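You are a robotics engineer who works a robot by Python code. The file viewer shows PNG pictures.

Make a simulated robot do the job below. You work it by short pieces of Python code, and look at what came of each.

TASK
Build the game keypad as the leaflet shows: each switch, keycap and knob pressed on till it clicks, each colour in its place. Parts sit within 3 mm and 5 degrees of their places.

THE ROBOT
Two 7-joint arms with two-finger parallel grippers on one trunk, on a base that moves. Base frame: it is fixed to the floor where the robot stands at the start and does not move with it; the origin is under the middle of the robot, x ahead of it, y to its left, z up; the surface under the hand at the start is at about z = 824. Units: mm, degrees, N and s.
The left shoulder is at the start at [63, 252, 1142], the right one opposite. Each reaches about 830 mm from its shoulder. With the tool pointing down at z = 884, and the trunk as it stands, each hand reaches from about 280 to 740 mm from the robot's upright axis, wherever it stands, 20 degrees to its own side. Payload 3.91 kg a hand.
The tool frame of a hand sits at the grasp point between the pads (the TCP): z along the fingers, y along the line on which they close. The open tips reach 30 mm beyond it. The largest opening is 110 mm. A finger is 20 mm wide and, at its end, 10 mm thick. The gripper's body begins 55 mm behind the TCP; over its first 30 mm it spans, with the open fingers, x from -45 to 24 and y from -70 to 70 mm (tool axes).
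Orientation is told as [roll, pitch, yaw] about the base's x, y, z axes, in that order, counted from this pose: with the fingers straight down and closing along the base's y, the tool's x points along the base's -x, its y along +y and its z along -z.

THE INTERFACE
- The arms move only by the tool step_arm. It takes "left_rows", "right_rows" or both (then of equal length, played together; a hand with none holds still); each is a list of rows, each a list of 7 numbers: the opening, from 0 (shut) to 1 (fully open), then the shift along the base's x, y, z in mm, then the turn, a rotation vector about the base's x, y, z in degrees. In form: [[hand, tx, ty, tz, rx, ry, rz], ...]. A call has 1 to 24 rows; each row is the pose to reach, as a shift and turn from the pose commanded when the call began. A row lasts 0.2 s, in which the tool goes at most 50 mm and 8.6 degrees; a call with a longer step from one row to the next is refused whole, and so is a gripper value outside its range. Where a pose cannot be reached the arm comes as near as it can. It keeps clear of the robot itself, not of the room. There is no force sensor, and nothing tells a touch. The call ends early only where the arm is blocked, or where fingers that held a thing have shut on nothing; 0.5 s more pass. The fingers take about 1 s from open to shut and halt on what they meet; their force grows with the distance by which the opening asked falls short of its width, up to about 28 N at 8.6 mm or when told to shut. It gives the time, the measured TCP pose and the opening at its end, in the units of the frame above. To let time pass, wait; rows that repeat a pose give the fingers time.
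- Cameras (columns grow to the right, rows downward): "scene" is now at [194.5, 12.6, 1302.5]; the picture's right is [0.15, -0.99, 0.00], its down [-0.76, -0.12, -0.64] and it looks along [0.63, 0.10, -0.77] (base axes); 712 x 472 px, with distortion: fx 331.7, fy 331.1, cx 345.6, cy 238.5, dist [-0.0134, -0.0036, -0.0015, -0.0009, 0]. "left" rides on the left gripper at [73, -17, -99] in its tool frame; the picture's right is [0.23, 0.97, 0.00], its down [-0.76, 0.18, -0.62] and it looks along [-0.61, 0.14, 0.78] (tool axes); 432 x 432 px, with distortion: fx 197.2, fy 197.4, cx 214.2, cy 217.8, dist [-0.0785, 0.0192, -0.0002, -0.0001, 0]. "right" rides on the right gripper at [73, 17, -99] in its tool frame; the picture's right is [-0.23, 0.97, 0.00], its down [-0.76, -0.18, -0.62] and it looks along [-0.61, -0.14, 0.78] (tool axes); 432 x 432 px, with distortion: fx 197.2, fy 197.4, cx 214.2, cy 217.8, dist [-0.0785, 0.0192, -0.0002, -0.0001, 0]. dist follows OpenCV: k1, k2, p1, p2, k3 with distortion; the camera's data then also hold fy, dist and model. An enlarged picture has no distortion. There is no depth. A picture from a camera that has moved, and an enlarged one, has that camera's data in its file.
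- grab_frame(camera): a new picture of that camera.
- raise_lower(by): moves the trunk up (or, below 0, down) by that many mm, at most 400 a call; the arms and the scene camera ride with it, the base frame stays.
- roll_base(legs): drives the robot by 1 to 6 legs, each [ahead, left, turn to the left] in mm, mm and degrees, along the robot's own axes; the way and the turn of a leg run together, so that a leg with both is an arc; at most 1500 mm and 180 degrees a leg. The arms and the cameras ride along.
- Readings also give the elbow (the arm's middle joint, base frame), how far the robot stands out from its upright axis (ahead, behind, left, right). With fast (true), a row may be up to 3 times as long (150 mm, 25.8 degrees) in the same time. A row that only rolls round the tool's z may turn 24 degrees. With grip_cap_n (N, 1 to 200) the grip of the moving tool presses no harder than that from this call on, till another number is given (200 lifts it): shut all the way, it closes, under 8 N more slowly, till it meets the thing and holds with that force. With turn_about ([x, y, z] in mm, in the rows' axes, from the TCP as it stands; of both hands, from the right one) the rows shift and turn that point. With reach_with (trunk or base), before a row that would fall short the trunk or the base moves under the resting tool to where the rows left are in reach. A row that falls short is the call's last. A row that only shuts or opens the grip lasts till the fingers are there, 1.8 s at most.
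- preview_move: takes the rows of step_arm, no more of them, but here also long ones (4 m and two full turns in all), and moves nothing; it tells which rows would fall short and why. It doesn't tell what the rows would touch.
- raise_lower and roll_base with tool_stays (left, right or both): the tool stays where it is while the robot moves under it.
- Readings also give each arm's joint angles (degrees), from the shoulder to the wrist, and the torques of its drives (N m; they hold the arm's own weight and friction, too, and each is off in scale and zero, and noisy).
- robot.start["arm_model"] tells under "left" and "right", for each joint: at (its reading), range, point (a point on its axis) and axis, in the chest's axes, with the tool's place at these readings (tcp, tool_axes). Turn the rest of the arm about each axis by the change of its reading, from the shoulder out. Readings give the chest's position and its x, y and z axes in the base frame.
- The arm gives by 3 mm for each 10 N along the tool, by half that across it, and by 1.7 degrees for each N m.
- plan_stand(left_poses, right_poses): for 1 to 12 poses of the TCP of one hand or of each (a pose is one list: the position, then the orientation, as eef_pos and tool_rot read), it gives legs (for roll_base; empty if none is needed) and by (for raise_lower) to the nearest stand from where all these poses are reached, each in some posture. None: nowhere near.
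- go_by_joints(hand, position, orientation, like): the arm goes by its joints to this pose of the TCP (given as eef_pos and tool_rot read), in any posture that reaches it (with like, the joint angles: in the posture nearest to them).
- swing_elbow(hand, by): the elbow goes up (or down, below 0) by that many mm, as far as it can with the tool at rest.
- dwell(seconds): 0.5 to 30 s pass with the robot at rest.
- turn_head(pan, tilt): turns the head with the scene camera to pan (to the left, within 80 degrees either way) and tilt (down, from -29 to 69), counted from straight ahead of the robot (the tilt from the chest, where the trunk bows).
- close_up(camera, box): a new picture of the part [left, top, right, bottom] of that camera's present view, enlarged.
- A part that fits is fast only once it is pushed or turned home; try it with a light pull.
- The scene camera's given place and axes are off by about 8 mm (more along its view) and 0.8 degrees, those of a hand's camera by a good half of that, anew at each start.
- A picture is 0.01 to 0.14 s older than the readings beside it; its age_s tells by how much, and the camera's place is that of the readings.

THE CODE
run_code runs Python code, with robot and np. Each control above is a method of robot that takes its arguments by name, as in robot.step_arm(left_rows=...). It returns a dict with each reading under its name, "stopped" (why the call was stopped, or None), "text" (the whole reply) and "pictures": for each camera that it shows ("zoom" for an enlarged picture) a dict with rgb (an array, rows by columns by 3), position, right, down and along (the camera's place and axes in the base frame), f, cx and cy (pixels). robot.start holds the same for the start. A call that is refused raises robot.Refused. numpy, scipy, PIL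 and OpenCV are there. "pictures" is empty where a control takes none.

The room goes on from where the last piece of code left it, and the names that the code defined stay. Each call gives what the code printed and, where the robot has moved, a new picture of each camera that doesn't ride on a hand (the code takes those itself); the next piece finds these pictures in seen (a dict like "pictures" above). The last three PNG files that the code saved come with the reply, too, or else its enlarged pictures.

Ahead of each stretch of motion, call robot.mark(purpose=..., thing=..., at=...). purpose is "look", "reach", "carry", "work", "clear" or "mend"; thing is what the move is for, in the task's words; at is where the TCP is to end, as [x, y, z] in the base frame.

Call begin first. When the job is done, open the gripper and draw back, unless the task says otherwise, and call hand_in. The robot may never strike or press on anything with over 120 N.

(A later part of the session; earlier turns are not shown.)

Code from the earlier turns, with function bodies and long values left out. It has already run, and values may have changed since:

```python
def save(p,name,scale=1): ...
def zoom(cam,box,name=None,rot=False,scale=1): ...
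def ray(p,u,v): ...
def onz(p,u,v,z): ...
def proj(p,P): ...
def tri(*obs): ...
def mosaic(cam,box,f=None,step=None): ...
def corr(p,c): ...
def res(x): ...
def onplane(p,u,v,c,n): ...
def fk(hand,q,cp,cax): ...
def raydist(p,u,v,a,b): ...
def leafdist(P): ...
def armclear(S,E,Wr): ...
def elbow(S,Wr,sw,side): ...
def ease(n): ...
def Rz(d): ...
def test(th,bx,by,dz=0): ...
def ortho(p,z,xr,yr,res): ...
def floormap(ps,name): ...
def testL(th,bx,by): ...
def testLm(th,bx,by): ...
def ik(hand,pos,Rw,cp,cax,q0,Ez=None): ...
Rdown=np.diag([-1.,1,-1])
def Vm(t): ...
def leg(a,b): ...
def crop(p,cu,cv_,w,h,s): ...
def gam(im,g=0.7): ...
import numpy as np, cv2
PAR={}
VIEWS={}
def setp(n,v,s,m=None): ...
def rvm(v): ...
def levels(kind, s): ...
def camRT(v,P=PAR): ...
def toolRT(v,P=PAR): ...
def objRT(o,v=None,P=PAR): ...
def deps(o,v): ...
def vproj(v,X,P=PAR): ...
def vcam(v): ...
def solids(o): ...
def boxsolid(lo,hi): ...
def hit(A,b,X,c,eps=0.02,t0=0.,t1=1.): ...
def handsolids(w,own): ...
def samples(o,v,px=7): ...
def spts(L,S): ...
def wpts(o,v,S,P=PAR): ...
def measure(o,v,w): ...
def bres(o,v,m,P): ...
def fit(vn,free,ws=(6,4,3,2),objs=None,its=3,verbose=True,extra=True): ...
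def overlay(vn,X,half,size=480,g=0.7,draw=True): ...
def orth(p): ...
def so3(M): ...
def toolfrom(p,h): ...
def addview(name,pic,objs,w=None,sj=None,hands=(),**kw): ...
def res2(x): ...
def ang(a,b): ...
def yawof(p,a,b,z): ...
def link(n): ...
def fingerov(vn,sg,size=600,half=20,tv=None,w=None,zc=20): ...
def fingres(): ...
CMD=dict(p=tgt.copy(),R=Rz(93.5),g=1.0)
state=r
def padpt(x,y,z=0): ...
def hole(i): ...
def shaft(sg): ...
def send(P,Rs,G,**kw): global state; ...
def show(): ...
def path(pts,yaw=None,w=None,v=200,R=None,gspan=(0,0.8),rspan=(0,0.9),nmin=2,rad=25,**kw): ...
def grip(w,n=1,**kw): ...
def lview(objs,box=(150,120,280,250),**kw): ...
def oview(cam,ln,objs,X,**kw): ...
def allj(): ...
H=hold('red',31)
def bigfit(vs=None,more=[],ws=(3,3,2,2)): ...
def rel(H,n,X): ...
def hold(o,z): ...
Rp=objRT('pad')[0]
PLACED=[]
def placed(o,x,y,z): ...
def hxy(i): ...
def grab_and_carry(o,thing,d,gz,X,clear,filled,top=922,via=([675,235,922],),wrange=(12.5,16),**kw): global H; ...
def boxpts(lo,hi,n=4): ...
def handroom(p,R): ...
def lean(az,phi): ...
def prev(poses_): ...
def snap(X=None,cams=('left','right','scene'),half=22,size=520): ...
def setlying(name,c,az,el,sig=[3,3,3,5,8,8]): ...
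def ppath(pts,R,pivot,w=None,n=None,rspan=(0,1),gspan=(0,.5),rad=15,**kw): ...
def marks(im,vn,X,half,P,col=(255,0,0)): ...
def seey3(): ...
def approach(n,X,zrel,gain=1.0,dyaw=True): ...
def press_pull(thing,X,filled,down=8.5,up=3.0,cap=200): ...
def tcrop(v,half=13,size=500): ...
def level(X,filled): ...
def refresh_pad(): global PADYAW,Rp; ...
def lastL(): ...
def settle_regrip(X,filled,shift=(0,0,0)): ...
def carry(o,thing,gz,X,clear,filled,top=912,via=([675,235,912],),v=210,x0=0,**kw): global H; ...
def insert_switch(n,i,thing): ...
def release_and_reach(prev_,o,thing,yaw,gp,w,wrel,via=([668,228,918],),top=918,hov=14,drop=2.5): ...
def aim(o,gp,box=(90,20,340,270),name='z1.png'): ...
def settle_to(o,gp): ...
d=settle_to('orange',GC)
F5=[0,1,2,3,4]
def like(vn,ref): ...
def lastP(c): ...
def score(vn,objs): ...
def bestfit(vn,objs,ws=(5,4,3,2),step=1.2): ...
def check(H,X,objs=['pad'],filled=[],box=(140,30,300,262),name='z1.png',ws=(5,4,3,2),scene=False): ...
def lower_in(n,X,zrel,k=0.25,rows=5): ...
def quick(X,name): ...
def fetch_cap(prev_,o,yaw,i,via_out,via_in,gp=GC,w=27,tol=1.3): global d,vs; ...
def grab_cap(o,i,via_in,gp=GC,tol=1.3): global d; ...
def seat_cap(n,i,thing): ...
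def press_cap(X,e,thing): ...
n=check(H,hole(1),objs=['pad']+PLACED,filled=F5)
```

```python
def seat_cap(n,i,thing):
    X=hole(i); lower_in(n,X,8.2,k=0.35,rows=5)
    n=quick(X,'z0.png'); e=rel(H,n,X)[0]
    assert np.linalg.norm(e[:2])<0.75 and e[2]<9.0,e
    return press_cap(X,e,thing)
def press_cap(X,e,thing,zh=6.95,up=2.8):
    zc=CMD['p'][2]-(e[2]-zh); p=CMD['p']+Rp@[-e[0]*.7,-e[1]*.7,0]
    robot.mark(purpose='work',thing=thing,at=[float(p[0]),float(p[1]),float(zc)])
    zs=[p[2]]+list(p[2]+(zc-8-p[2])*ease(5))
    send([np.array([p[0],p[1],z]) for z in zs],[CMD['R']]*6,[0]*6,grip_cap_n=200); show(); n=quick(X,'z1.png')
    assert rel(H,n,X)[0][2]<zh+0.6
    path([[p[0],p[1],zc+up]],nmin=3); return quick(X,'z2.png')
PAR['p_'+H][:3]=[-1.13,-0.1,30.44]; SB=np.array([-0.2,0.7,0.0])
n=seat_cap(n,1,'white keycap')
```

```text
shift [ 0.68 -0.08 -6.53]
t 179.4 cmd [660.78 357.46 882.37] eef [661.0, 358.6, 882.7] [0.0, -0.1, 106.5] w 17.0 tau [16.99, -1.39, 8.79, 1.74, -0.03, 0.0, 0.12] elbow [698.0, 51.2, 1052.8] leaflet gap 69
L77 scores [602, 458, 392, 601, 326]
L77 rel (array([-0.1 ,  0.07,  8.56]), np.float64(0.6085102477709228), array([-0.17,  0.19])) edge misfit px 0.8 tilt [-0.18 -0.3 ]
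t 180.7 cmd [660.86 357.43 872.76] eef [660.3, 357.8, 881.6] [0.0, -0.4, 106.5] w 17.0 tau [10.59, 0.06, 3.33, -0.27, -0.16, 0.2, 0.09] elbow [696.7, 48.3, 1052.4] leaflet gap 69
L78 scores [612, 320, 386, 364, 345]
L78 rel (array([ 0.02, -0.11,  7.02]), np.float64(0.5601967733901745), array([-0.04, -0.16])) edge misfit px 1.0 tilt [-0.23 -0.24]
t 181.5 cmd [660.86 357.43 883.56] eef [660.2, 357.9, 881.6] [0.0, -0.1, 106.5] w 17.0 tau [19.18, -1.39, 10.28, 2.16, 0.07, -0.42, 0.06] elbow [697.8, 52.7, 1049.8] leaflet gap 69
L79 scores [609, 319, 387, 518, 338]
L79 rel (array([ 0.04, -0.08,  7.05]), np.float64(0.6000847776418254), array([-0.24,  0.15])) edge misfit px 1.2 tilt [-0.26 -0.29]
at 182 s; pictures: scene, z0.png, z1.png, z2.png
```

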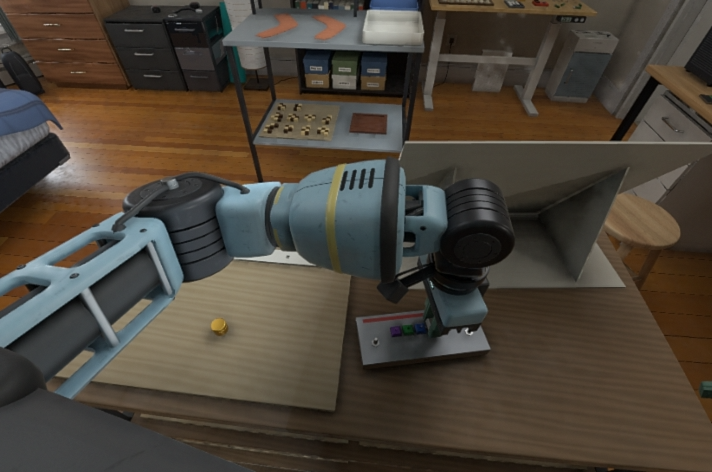

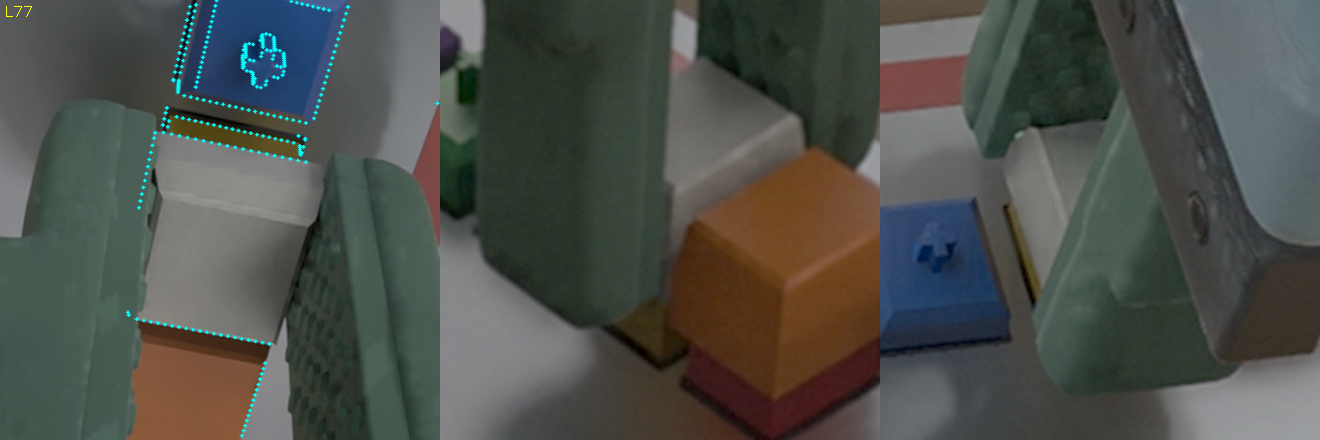

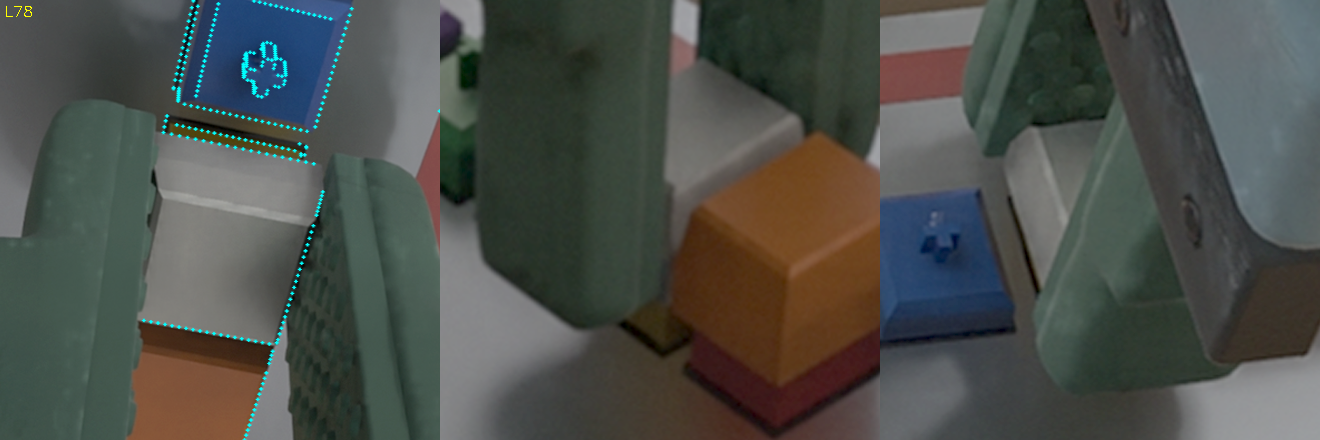

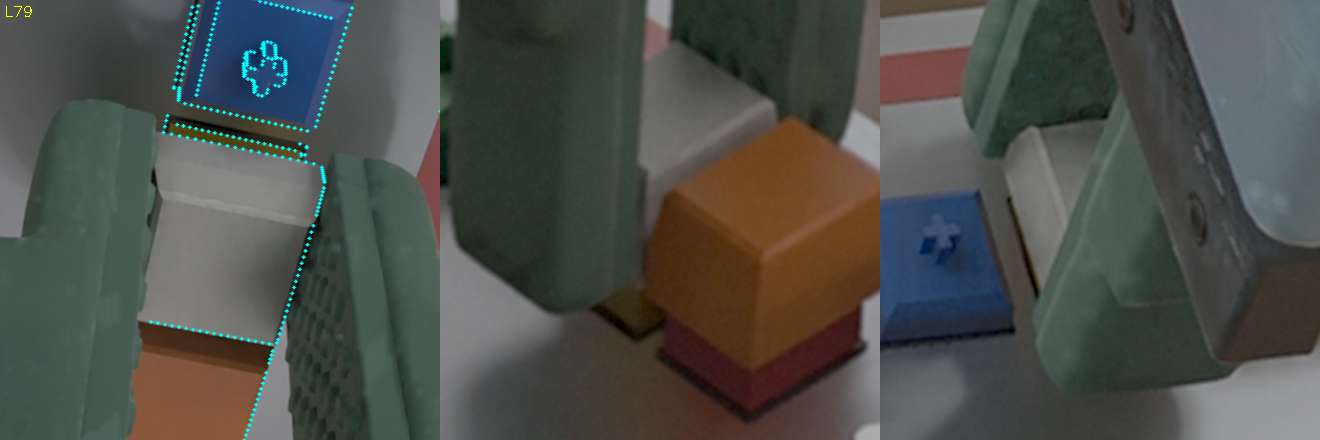

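```python
placed('white',*hxy(1),6.95); SB=np.array([0.3,0.7,0.0]); GC=np.array([-2.2,0,31.4])
n=fetch_cap('white keycap','pink',114.9,2,([660,215,918],),([660,215,918],),gp=GC)
```

```text
t 182.2 cmd [660.86 357.43 880.56] eef [661.5, 356.4, 881.3] [0.1, -0.2, 106.5] w 27.1 tau [17.0, -2.17, 8.86, 1.42, 0.07, -0.07, 0.08] elbow [698.2, 50.6, 1051.4] leaflet gap 69
t 186.9 cmd [ 455.45 -182.57  878.15] eef [455.6, -181.3, 878.2] [0.0, 0.1, 114.4] w 27.1 tau [16.8, 4.01, 6.62, 0.85, -0.01, 0.07, 0.09] elbow [762.0, -178.1, 1091.4] leaflet gap 402
L80 n 123 med 0.13 jit [ 0.13 -0.75 -0.33  0.04  0.04  0.08]
to go [  0.08  -1.32 -13.27] tool rot [  0.02  -0.08 114.45] part yaw 24.840291300663157 bias [ 0.33  1.88 -0.84]
P81r n 437 med 0.43 jit [ 1.01  0.94 -0.06  0.13  0.05 -0.11]
P81s n 677 med 0.32 jit [-0.14  0.06  0.45  0.03 -0.02  0.04]
keypad moved [ 0.51  0.43  0.23 -0.36  0.    0.  ]
t 188.0 cmd [ 455.48 -182.99  864.37] eef [457.6, -182.9, 862.7] [0.0, 0.1, 114.4] w 27.1 tau [17.44, 3.16, 7.13, 0.46, 0.02, 0.01, 0.14] elbow [762.1, -173.7, 1082.7] leaflet gap 401
L82 n 113 med 0.21 jit [-0.49  0.36 -0.72  0.02 -0.02  0.05]
to go [-0.34  0.19  1.34] tool rot [ -0.01  -0.02 114.49] part yaw 24.840291300663157 bias [ 0.7   0.82 -1.66]
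in tool [-2.51  0.23 30.06]
Traceback (most recent call last):
  File "code98", line 2, in <module>
    n=fetch_cap('white keycap','pink',114.9,2,([660,215,918],),([660,215,918],),gp=GC)
  File "code93", line 6, in fetch_cap
    return grab_cap(o,i,via_in,gp,tol)
  File "code93", line 10, in grab_cap
    assert abs(d[2])<1.2 and abs(e[1])<tol and -3.6<e[0]<-0.8
           ^^^^^^^^^^^^^^^^^^^^^^^^^^^^^^^^^^^^^^^^^^^^^^^^^^
AssertionError
at 188 s; pictures: scene, z1.png
```

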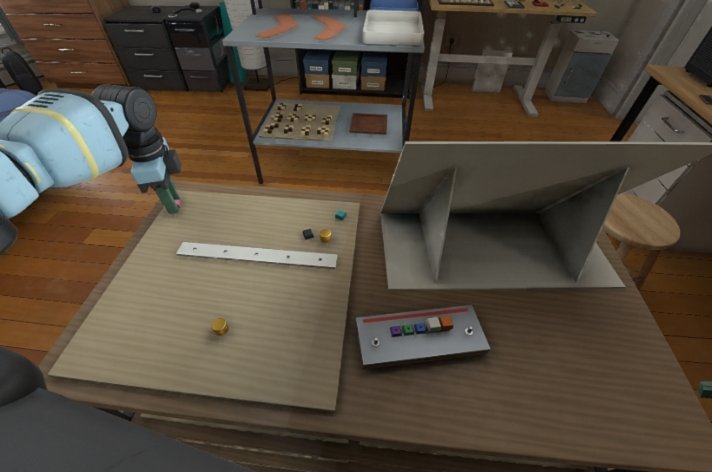

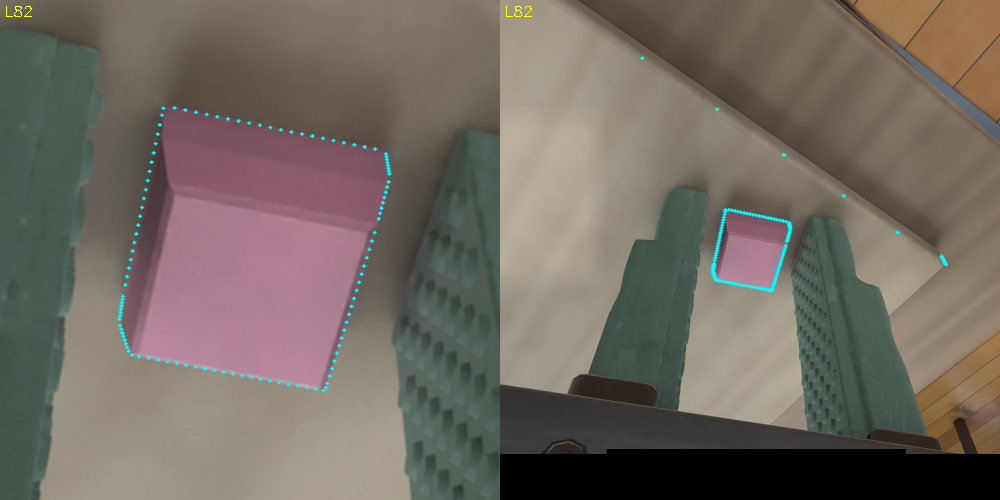

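```python
def close_and_carry(o,i,via_in,e,dz=0,top=918):
    if dz: send([CMD['p']+[0,0,dz]]*2,[CMD['R']]*2,[CMD['g'],0],grip_cap_n=7.5); show()
    else: grip(0,grip_cap_n=7.5)
    save(snap(None,('left','scene')),'z2.png'); assert 17.3<state['left_width']<18.2
    return carry(o,o+' keycap',e[2]+dz,hole(i),15,F5,x0=e[0],via=via_in,top=top)
n=close_and_carry('pink',2,([660,215,918],),np.array([-2.5,0.2,30.06]),dz=0.9)
```

```text
t 189.1 cmd [ 455.48 -182.99  865.27] eef [455.4, -183.6, 864.4] [0.1, 0.0, 114.8] w 17.5 tau [17.26, 3.8, 6.63, 0.67, 0.03, -0.01, 0.05] elbow [762.1, -173.7, 1082.7] leaflet gap 402
t 194.3 cmd [666.92 338.65 889.69] eef [667.9, 336.5, 889.4] [0.0, 0.0, 106.4] w 17.5 tau [16.82, -1.27, 8.6, 1.37, 0.0, 0.01, 0.13] elbow [697.1, 32.5, 1057.3] leaflet gap 73
L83 scores [505, 506, 322, 297, 294]
R83 scores [207, 207, 207, 207, 207]
L83 n 723 med 0.43 jit [ 1.03 -0.54 -0.75 -0.24 -0.17 -0.05]
R83 n 283 med 0.38 jit [ 0.73  0.71 -0.58  0.11  0.02 -0.08]
in hand [ -2.58  -0.05  31.68  -0.14 180.01   0.09] rel (array([ 0.94, -0.81, 13.52]), np.float64(-0.13811378372736272), array([-0.  ,  0.31]))
bias [ 1.55  0.21 -0.84]
at 194 s; pictures: scene, z2.png, z1.png
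```

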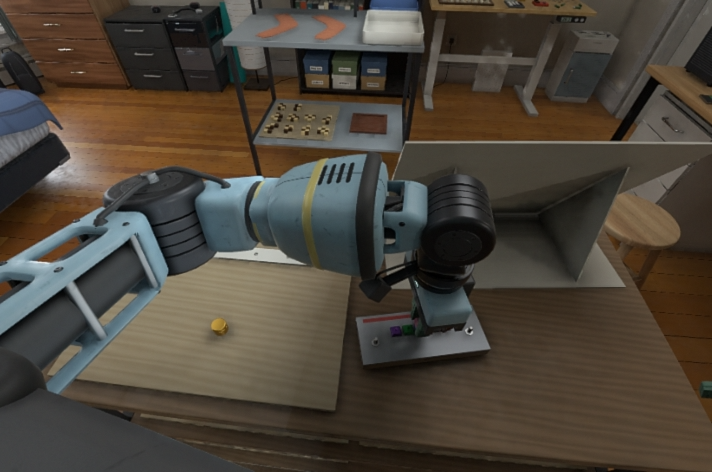

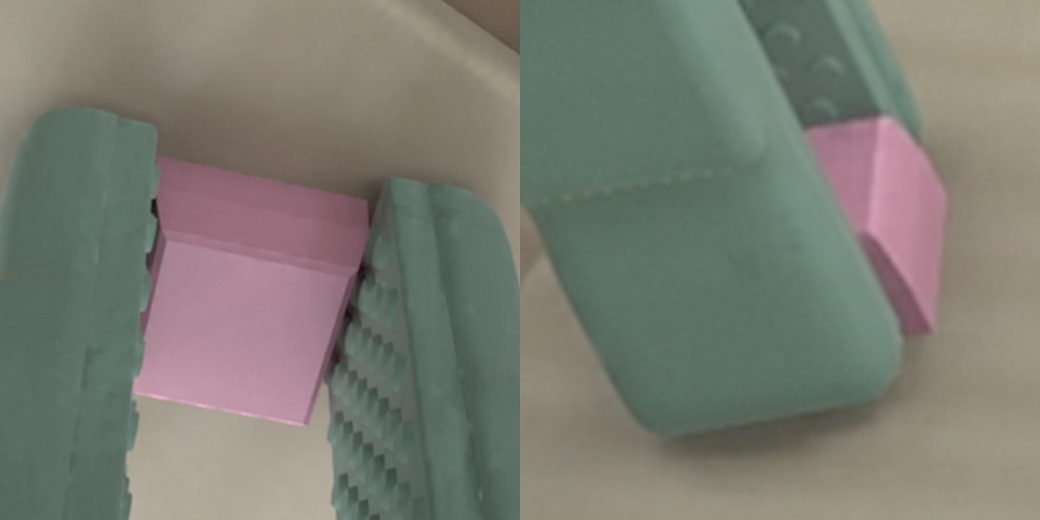

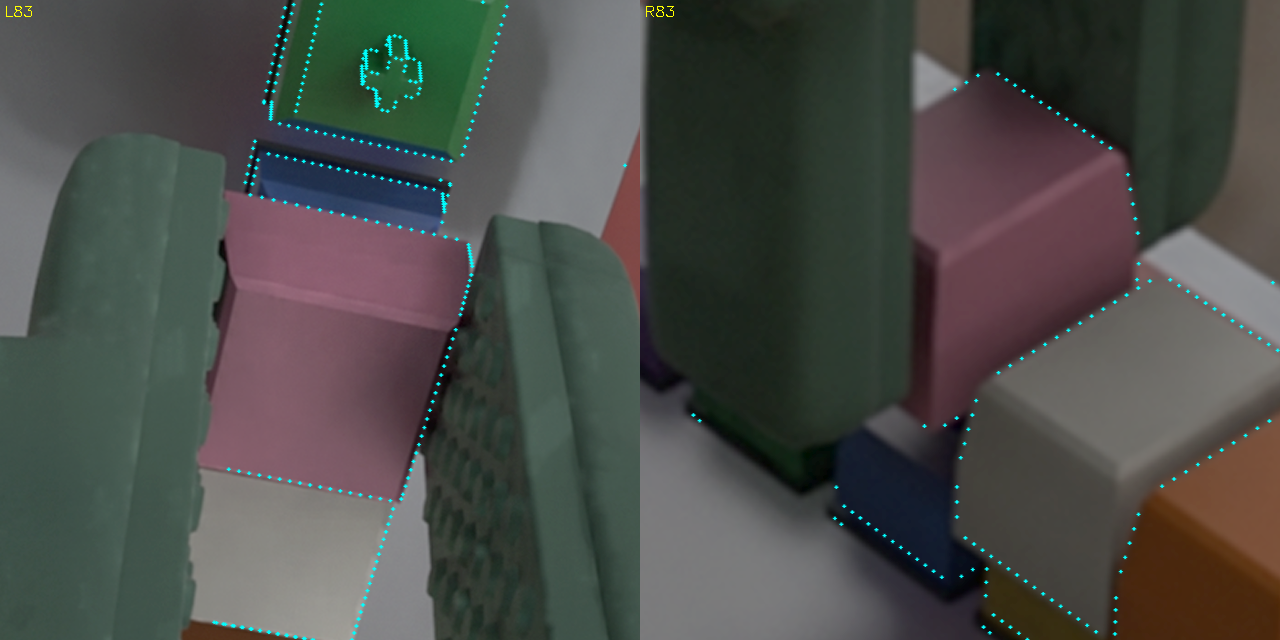

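```python
lower_in(n,hole(2),12,k=0.4,rows=3); n=quick(hole(2),'z0.png')
assert np.linalg.norm(rel(H,n,hole(2))[0][:2])<0.9
n=seat_cap(n,2,'pink keycap')
```

```text
shift [-0.37  0.22 -2.03]
t 194.9 cmd [666.55 338.86 887.66] eef [668.3, 338.8, 888.8] [0.1, 0.0, 106.4] w 17.5 tau [17.21, -1.6, 8.69, 0.9, 0.0, -0.05, 0.1] elbow [694.5, 32.9, 1055.5] leaflet gap 73
L84 scores [487, 488, 317, 285, 271]
L84 rel (array([ 1.29,  0.21, 12.39]), np.float64(-0.14229257819626184), array([0.02, 0.28])) edge misfit px 0.6 tilt [-0.2  -0.07]
Traceback (most recent call last):
  File "code100", line 2, in <module>
    assert np.linalg.norm(rel(H,n,hole(2))[0][:2])<0.9
           ^^^^^^^^^^^^^^^^^^^^^^^^^^^^^^^^^^^^^^^^^^^
AssertionError
at 195 s; pictures: scene, z0.png
```

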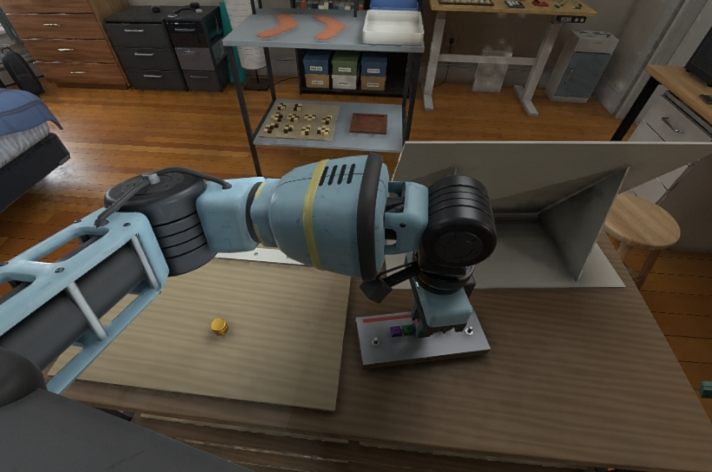

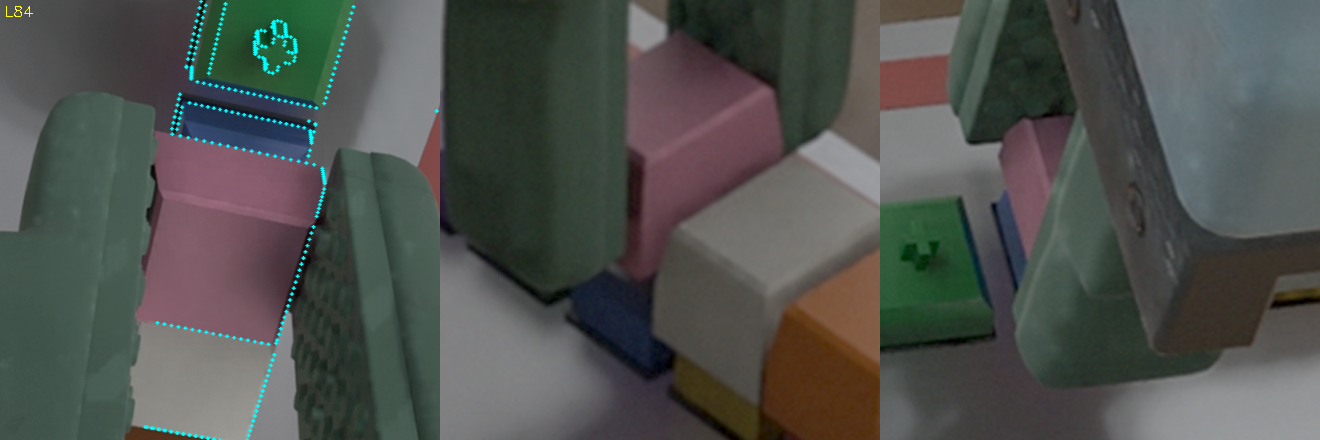

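```python
lower_in(n,hole(2),11.2,k=0.45,rows=3); n=quick(hole(2),'z0.png')
assert np.linalg.norm(rel(H,n,hole(2))[0][:2])<0.9
n=seat_cap(n,2,'pink keycap')
```

```text
shift [-0.25 -0.37 -1.16]
t 195.6 cmd [666.3  338.49 886.5 ] eef [667.0, 338.1, 887.5] [0.1, 0.0, 106.4] w 17.5 tau [16.93, -0.84, 8.77, 1.32, -0.02, 0.01, 0.09] elbow [696.7, 31.3, 1054.3] leaflet gap 73
L85 scores [487, 488, 323, 294, 275]
L85 rel (array([ 0.02, -0.72, 11.47]), np.float64(-0.13079138229487342), array([-0.02,  0.27])) edge misfit px 1.3 tilt [-0.23 -0.17]
shift [ 0.41  0.34 -3.08]
t 196.9 cmd [666.71 338.83 883.42] eef [667.9, 338.1, 883.8] [0.1, 0.0, 106.4] w 17.5 tau [16.61, -1.3, 8.24, 1.16, 0.0, 0.0, 0.11] elbow [694.1, 31.6, 1051.9] leaflet gap 73
L86 scores [477, 477, 329, 291, 273]
L86 rel (array([0.3 , 0.24, 8.24]), np.float64(-0.1306061853370295), array([-0.  ,  0.25])) edge misfit px 1.4 tilt [-0.21 -0.12]
t 198.3 cmd [666.55 338.61 874.13] eef [666.5, 338.5, 882.5] [0.2, -0.2, 106.3] w 17.0 tau [9.57, -1.2, 2.9, -0.65, -0.24, 0.72, 0.09] elbow [695.2, 33.1, 1052.7] leaflet gap 75
L87 scores [481, 233, 481, 480, 264]
L87 rel (array([-0.  ,  0.02,  6.8 ]), np.float64(-0.16907684051355432), array([0.28, 0.04])) edge misfit px 1.3 tilt [-0.28 -0.15]
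t 199.3 cmd [666.55 338.61 884.93] eef [668.8, 339.5, 885.6] [0.0, 0.0, 106.3] w 17.0 tau [16.85, -1.61, 9.21, 1.46, 0.18, -0.16, 0.08] elbow [697.2, 32.4, 1054.9] leaflet gap 74
L88 scores [481, 483, 316, 285, 273]
L88 rel (array([ 0.89, -0.19,  9.84]), np.float64(-0.2164552858778137), array([0.05, 0.26])) edge misfit px 1.7 tilt [-0.26 -0.11]
at 199 s; pictures: scene, z0.png, z1.png, z2.png
```

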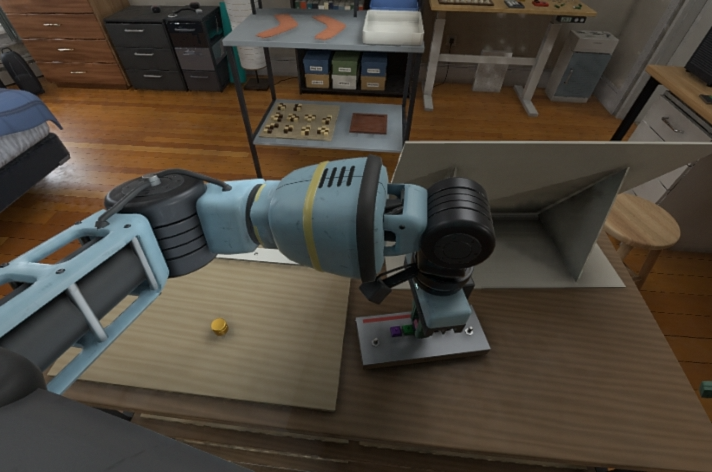

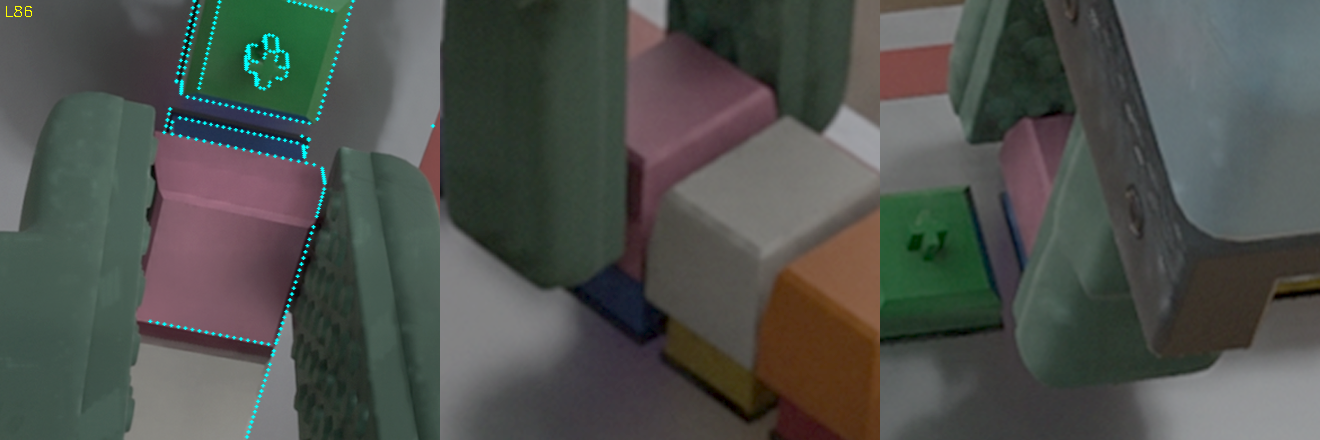

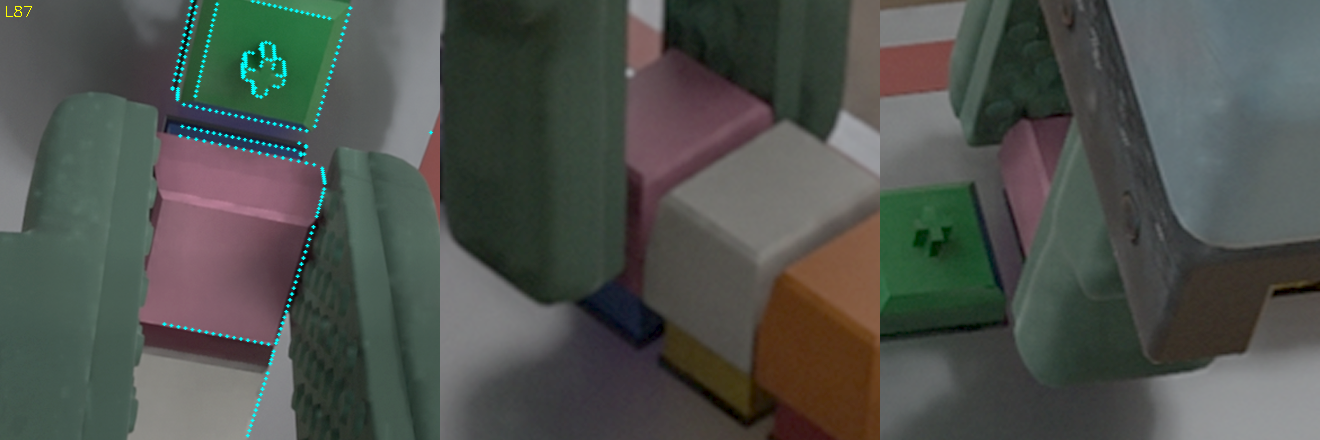

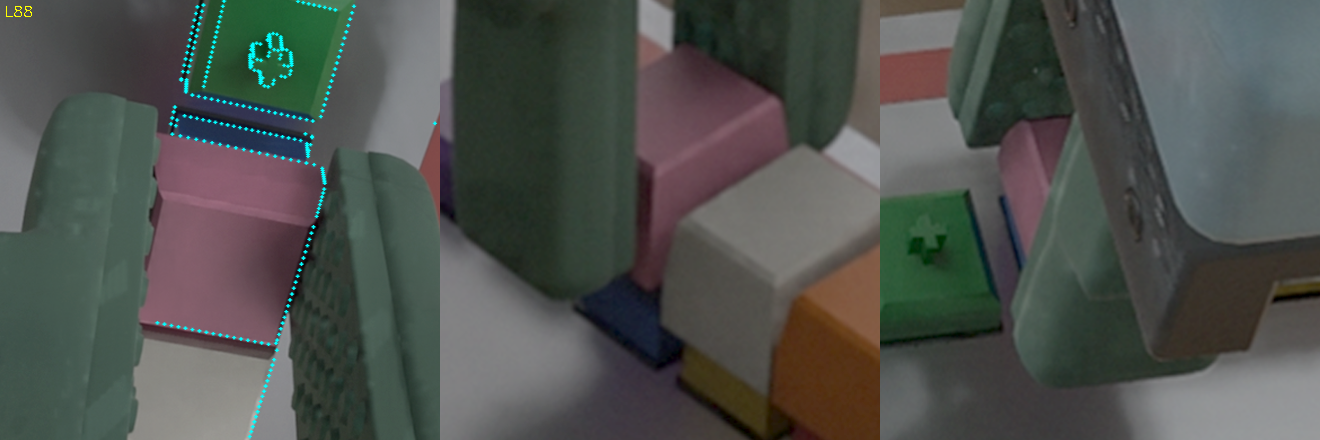

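```python
def press_cap(X,e,thing,zh=6.95,up=2.0,down=9):
    zc=CMD['p'][2]-(e[2]-zh); p=CMD['p']+Rp@[-e[0]*.7,-e[1]*.7,0]
    robot.mark(purpose='work',thing=thing,at=[float(p[0]),float(p[1]),float(zc)])
    zs=[p[2]]+list(p[2]+(zc-down-p[2])*ease(5))
    send([np.array([p[0],p[1],z]) for z in zs],[CMD['R']]*6,[0]*6,grip_cap_n=200); show(); n=quick(X,'z1.png')
    assert rel(H,n,X)[0][2]<zh+0.6
    path([[p[0],p[1],zc+up]],nmin=4); return quick(X,'z2.png')
def again(i,thing):
    robot.mark(purpose='mend',thing=thing,at=(CMD['p']-[0,0,2.8]).tolist())
    path([CMD['p']+[0,0,4.5]],nmin=3); n=quick(hole(i),'z0.png'); print('bias',toolRT(VIEWS[n])[1]-CMD['p'])
    return seat_cap(n,i,thing)
SB=np.array([0.7,0.7,0.0])
n=again(2,'pink keycap')
```

```text
t 200.0 cmd [666.55 338.61 889.43] eef [667.9, 338.3, 889.3] [0.0, -0.1, 106.3] w 17.0 tau [17.14, -1.6, 9.06, 1.49, 0.07, -0.13, 0.13] elbow [695.5, 31.4, 1054.5] leaflet gap 73
L89 scores [486, 486, 320, 471, 271]
L89 rel (array([ 0.3 , -0.08, 13.91]), np.float64(-0.2138459079056645), array([0.05, 0.23])) edge misfit px 1.1 tilt [-0.28 -0.06]
bias [ 1.14  0.72 -0.19]
shift [-0.02  0.01 -5.84]
t 201.3 cmd [666.53 338.62 883.59] eef [668.0, 339.1, 883.7] [0.0, 0.0, 106.3] w 17.0 tau [16.7, -0.99, 8.54, 1.33, 0.01, 0.13, 0.09] elbow [696.7, 34.0, 1054.6] leaflet gap 73
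L90 scores [476, 479, 326, 285, 244]
L90 rel (array([0.32, 0.43, 8.11]), np.float64(-0.20743046078169414), array([0.05, 0.29])) edge misfit px 2.1 tilt [-0.21 -0.09]
t 202.7 cmd [666.4  338.27 873.43] eef [666.6, 337.8, 882.1] [0.2, -0.2, 106.3] w 17.0 tau [9.58, -1.24, 2.74, -0.7, -0.36, 0.65, 0.04] elbow [698.0, 32.3, 1052.3] leaflet gap 76
L91 scores [481, 483, 331, 278, 297]
L91 rel (array([-0.03,  0.02,  6.65]), np.float64(-0.24673700781157493), array([0.19, 0.07])) edge misfit px 1.9 tilt [-0.3  -0.14]
t 203.7 cmd [666.4  338.27 884.43] eef [666.5, 337.9, 882.1] [0.0, 0.0, 106.4] w 17.0 tau [18.74, -1.7, 10.52, 1.82, 0.05, -0.3, 0.14] elbow [697.1, 31.7, 1051.2] leaflet gap 74
L92 scores [475, 479, 326, 294, 238]
L92 rel (array([-0.04,  0.11,  6.62]), np.float64(-0.2718859088168273), array([-0.05,  0.3 ])) edge misfit px 2.0 tilt [-0.3  -0.28]
at 204 s; pictures: scene, z0.png, z1.png, z2.png
```

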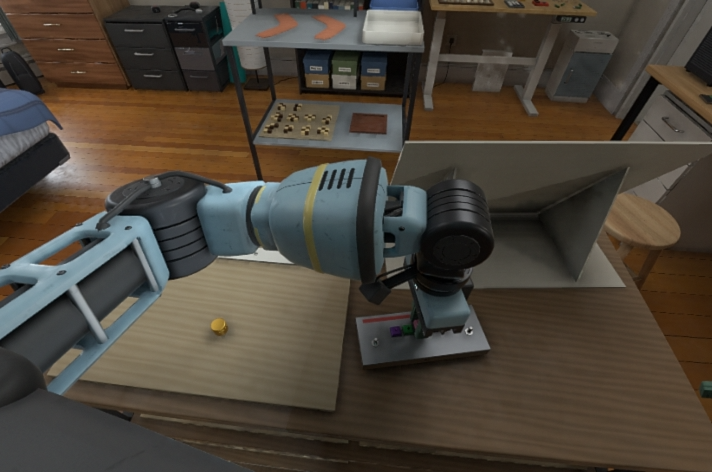

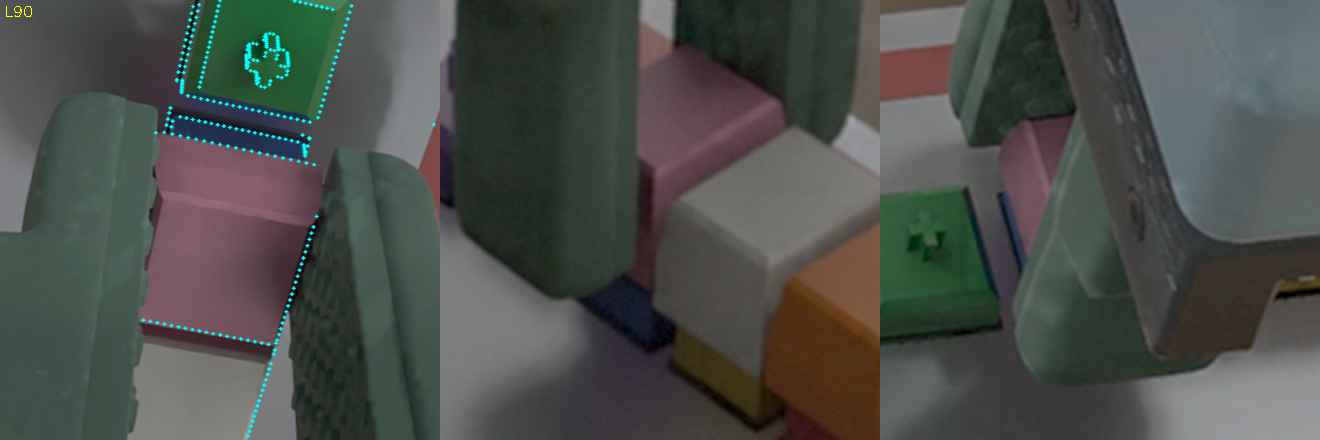

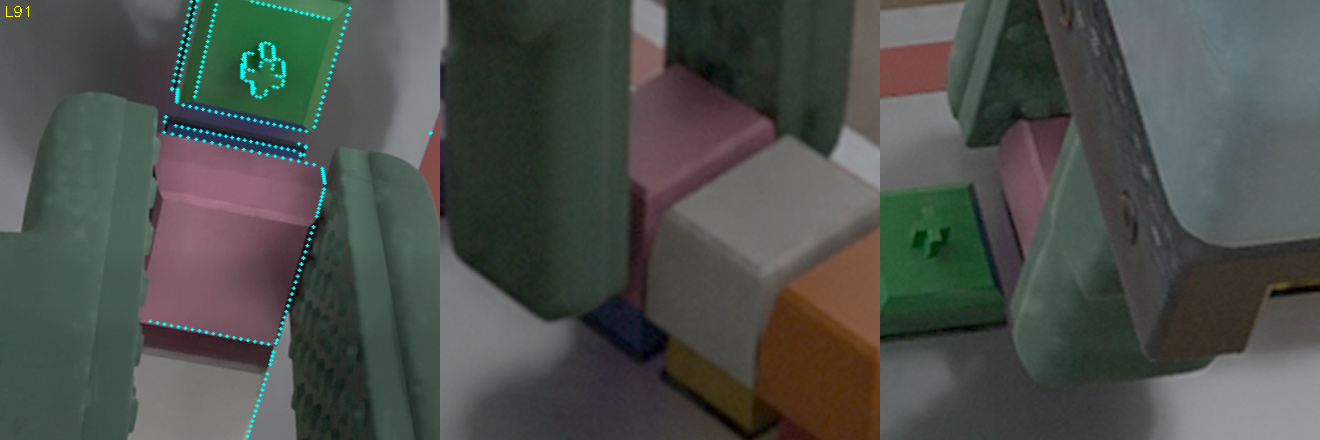

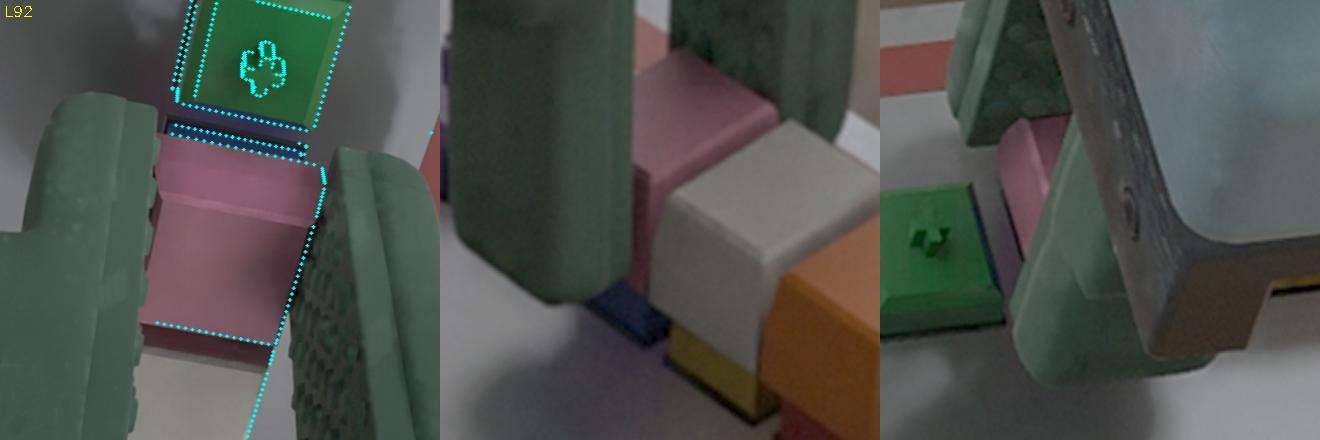

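```python
placed('pink',*hxy(2),6.9)
g=objRT('teal')[1]+[0,0,31]; print([handroom(p,Rz(y))[0] for p,y in[(g,70.4),(g+[0,0,50],70.4),(np.array([500,165,915]),75),(np.array([570,160,918]),85),(np.array([620,190,918]),92)]])
def grab_cap(o,i,via_in,gp=GC,tol=1.3):
    global d
    d=settle_to(o,gp); e=(CMD['R']@Rdown).T@d+gp; print('in tool',e)
    assert 29.8<e[2]<32.3 and abs(e[1])<tol and -3.9<e[0]<-0.8
    return close_and_carry(o,i,via_in,e,dz=0.6 if e[2]<30.3 else 0)
BIAS=np.array([0.6,0.6,-0.7])
n=fetch_cap('pink keycap','teal',70.4,3,([665,220,918],[570,158,918]),([570,158,918],[672,220,918]),gp=GC)
```

```text
[np.float64(42.84603519578017), np.float64(57.407155287071355), np.float64(50.72559029757464), np.float64(59.54724082136081), np.float64(50.93579925223398)]
t 204.4 cmd [666.4  338.27 881.43] eef [667.4, 337.9, 882.7] [0.1, -0.1, 106.4] w 27.2 tau [17.19, -1.77, 8.61, 1.55, 0.09, 0.0, 0.1] elbow [697.1, 31.7, 1051.2] leaflet gap 74
t 207.9 cmd [428.9  173.47 878.75] eef [430.9, 173.2, 878.3] [0.1, 0.0, 70.0] w 27.2 tau [22.34, 0.6, 5.98, 0.98, -0.01, 0.0, 0.14] elbow [693.0, 8.4, 1086.8] leaflet gap 93
L93 n 292 med 0.24 jit [ 0.09  0.62  0.84 -0.1   0.01 -0.  ]
to go [ -1.51  -0.38 -14.46] tool rot [ 0.02  0.05 70.17] part yaw 70.31302687489617 bias [ 2.12  1.01 -0.24]
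P94r n 454 med 0.45 jit [0.69 0.31 1.58 0.12 0.04 0.01]
P94s n 691 med 0.34 jit [-0.34 -1.01  0.21  0.08 -0.03  0.01]
keypad moved [ 0.04 -0.66  0.09  0.08  0.    0.  ]
t 209.0 cmd [428.46 173.37 864.62] eef [429.3, 173.7, 864.8] [0.1, 0.0, 70.0] w 27.2 tau [21.8, 0.06, 6.06, 1.16, -0.06, -0.03, 0.13] elbow [691.3, 15.6, 1076.8] leaflet gap 88
L95 n 235 med 0.36 jit [ 0.83 -0.46  0.57  0.01 -0.04  0.09]
to go [ 0.45 -0.47 -0.29] tool rot [ 0.06 -0.06 70.19] part yaw 70.31302687489617 bias [ 0.6   1.13 -0.28]
in tool [-1.91 -0.59 31.69]
t 210.1 cmd [428.46 173.37 864.62] eef [429.3, 173.6, 864.7] [0.1, 0.0, 70.0] w 17.6 tau [21.84, -0.16, 6.34, 0.77, 0.04, 0.01, 0.12] elbow [691.3, 15.6, 1076.8] leaflet gap 89
t 213.9 cmd [672.18 320.27 890.42] eef [672.9, 319.7, 890.7] [0.0, -0.2, 106.2] w 17.6 tau [17.18, -1.65, 9.05, 1.62, 0.05, -0.06, 0.1] elbow [696.5, 14.5, 1053.8] leaflet gap 83
L96 scores [363, 363, 363, 363, 274]
R96 scores [237, 237, 237, 237, 237]
L96 n 543 med 0.40 jit [ 0.31 -0.37 -0.37 -0.18 -0.02 -0.01]
R96 n 325 med 0.42 jit [ 0.32 -0.21  0.91  0.08  0.01  0.04]
in hand [ -2.13  -0.09  31.47  -0.32 180.01   0.21] rel (array([ 0.92, -0.54, 15.04]), np.float64(-0.6439751817101467), array([0.01, 0.01]))
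bias [ 1.5   0.16 -0.28]
at 214 s; pictures: scene, z2.png, z1.png
```

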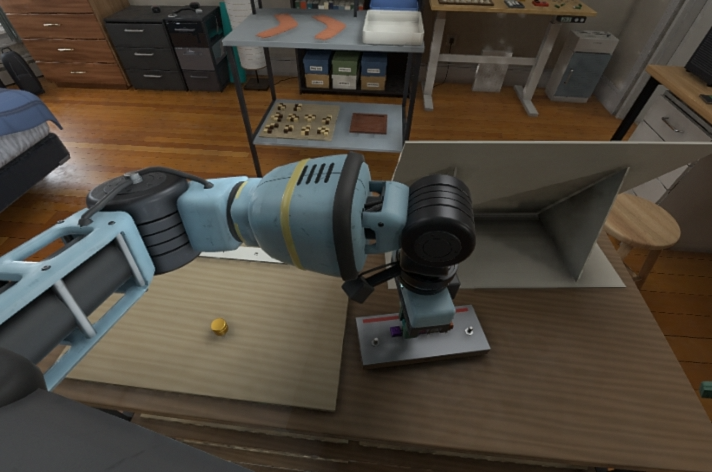

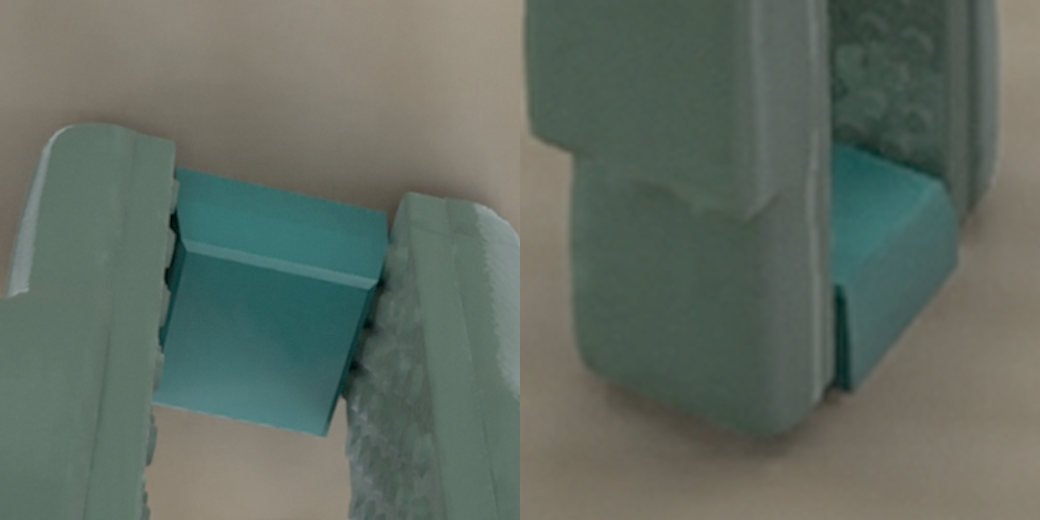

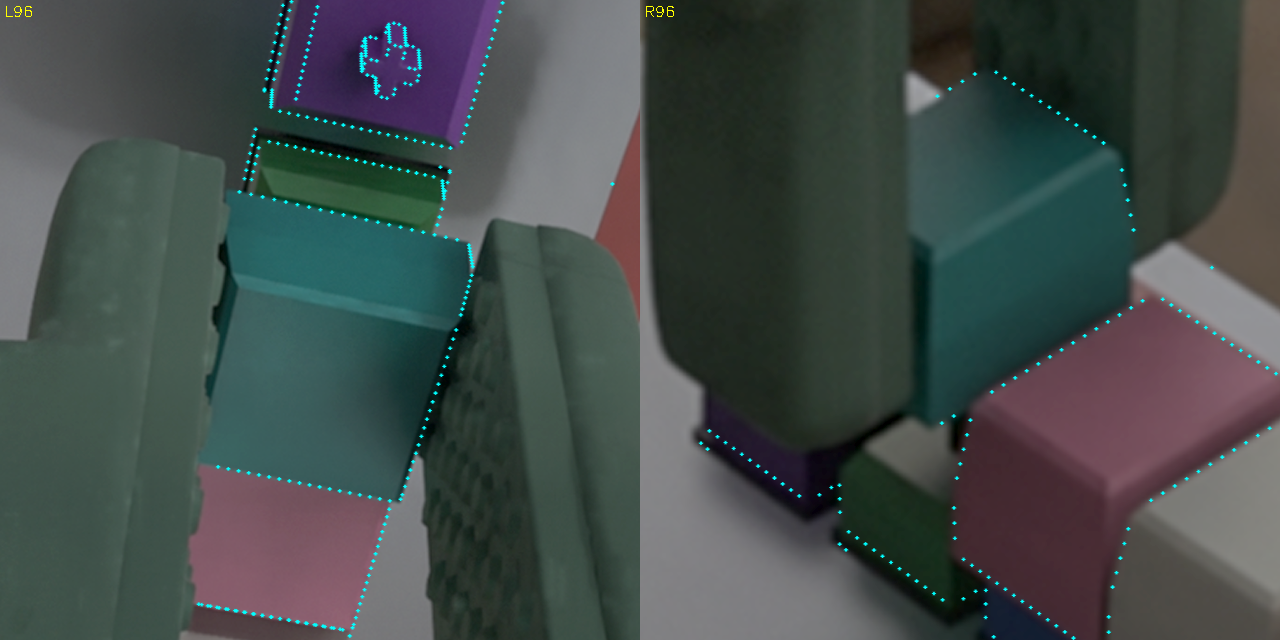

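```python
lower_in(n,hole(3),11.2,k=0.4,rows=4); n=quick(hole(3),'z0.png')
assert np.linalg.norm(rel(H,n,hole(3))[0][:2])<0.9
n=seat_cap(n,3,'teal keycap')
```

```text
shift [-0.55 -0.07 -4.01]
t 214.9 cmd [671.63 320.21 886.41] eef [672.2, 320.1, 887.7] [0.0, -0.2, 106.2] w 17.6 tau [16.35, -0.97, 8.85, 1.13, -0.02, -0.01, 0.07] elbow [697.0, 13.0, 1051.4] leaflet gap 83
L97 scores [336, 336, 337, 336, 242]
L97 rel (array([ 0.19, -0.28, 11.17]), np.float64(-0.6674019219052809), array([0.01, 0.05])) edge misfit px 0.9 tilt [-0.19 -0.08]
shift [ 0.11 -0.05 -3.06]
t 216.0 cmd [671.74 320.15 883.35] eef [671.9, 319.6, 882.9] [0.0, -0.2, 106.2] w 17.6 tau [16.86, -0.95, 8.8, 1.08, 0.07, -0.05, 0.1] elbow [700.5, 15.0, 1048.4] leaflet gap 84
L98 scores [338, 338, 339, 338, 227]
L98 rel (array([ 0.16, -0.3 ,  8.21]), np.float64(-0.6545429661003794), array([-0.04,  0.09])) edge misfit px 1.0 tilt [-0.24 -0.17]
t 217.4 cmd [671.57 320.33 873.09] eef [673.5, 321.3, 883.4] [0.3, -0.4, 106.0] w 17.0 tau [9.49, -0.95, 2.56, -0.76, -0.39, 0.65, 0.04] elbow [697.2, 12.6, 1048.6] leaflet gap 83
L99 scores [317, 317, 316, 317, 240]
L99 rel (array([0.02, 0.02, 6.85]), np.float64(-0.6497903605581996), array([ 0.17, -0.11])) edge misfit px 0.8 tilt [-0.27 -0.05]
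t 218.5 cmd [671.57 320.33 884.09] eef [673.4, 321.4, 883.4] [0.0, -0.1, 106.1] w 17.0 tau [18.5, -1.31, 10.9, 2.34, 0.14, -0.22, 0.1] elbow [697.2, 12.6, 1048.6] leaflet gap 82
L100 scores [325, 324, 326, 325, 231]
L100 rel (array([-0.  ,  0.03,  6.9 ]), np.float64(-0.6257152018337706), array([-0.03,  0.12])) edge misfit px 1.0 tilt [-0.32  0.  ]
at 219 s; pictures: scene, z0.png, z1.png, z2.png
```

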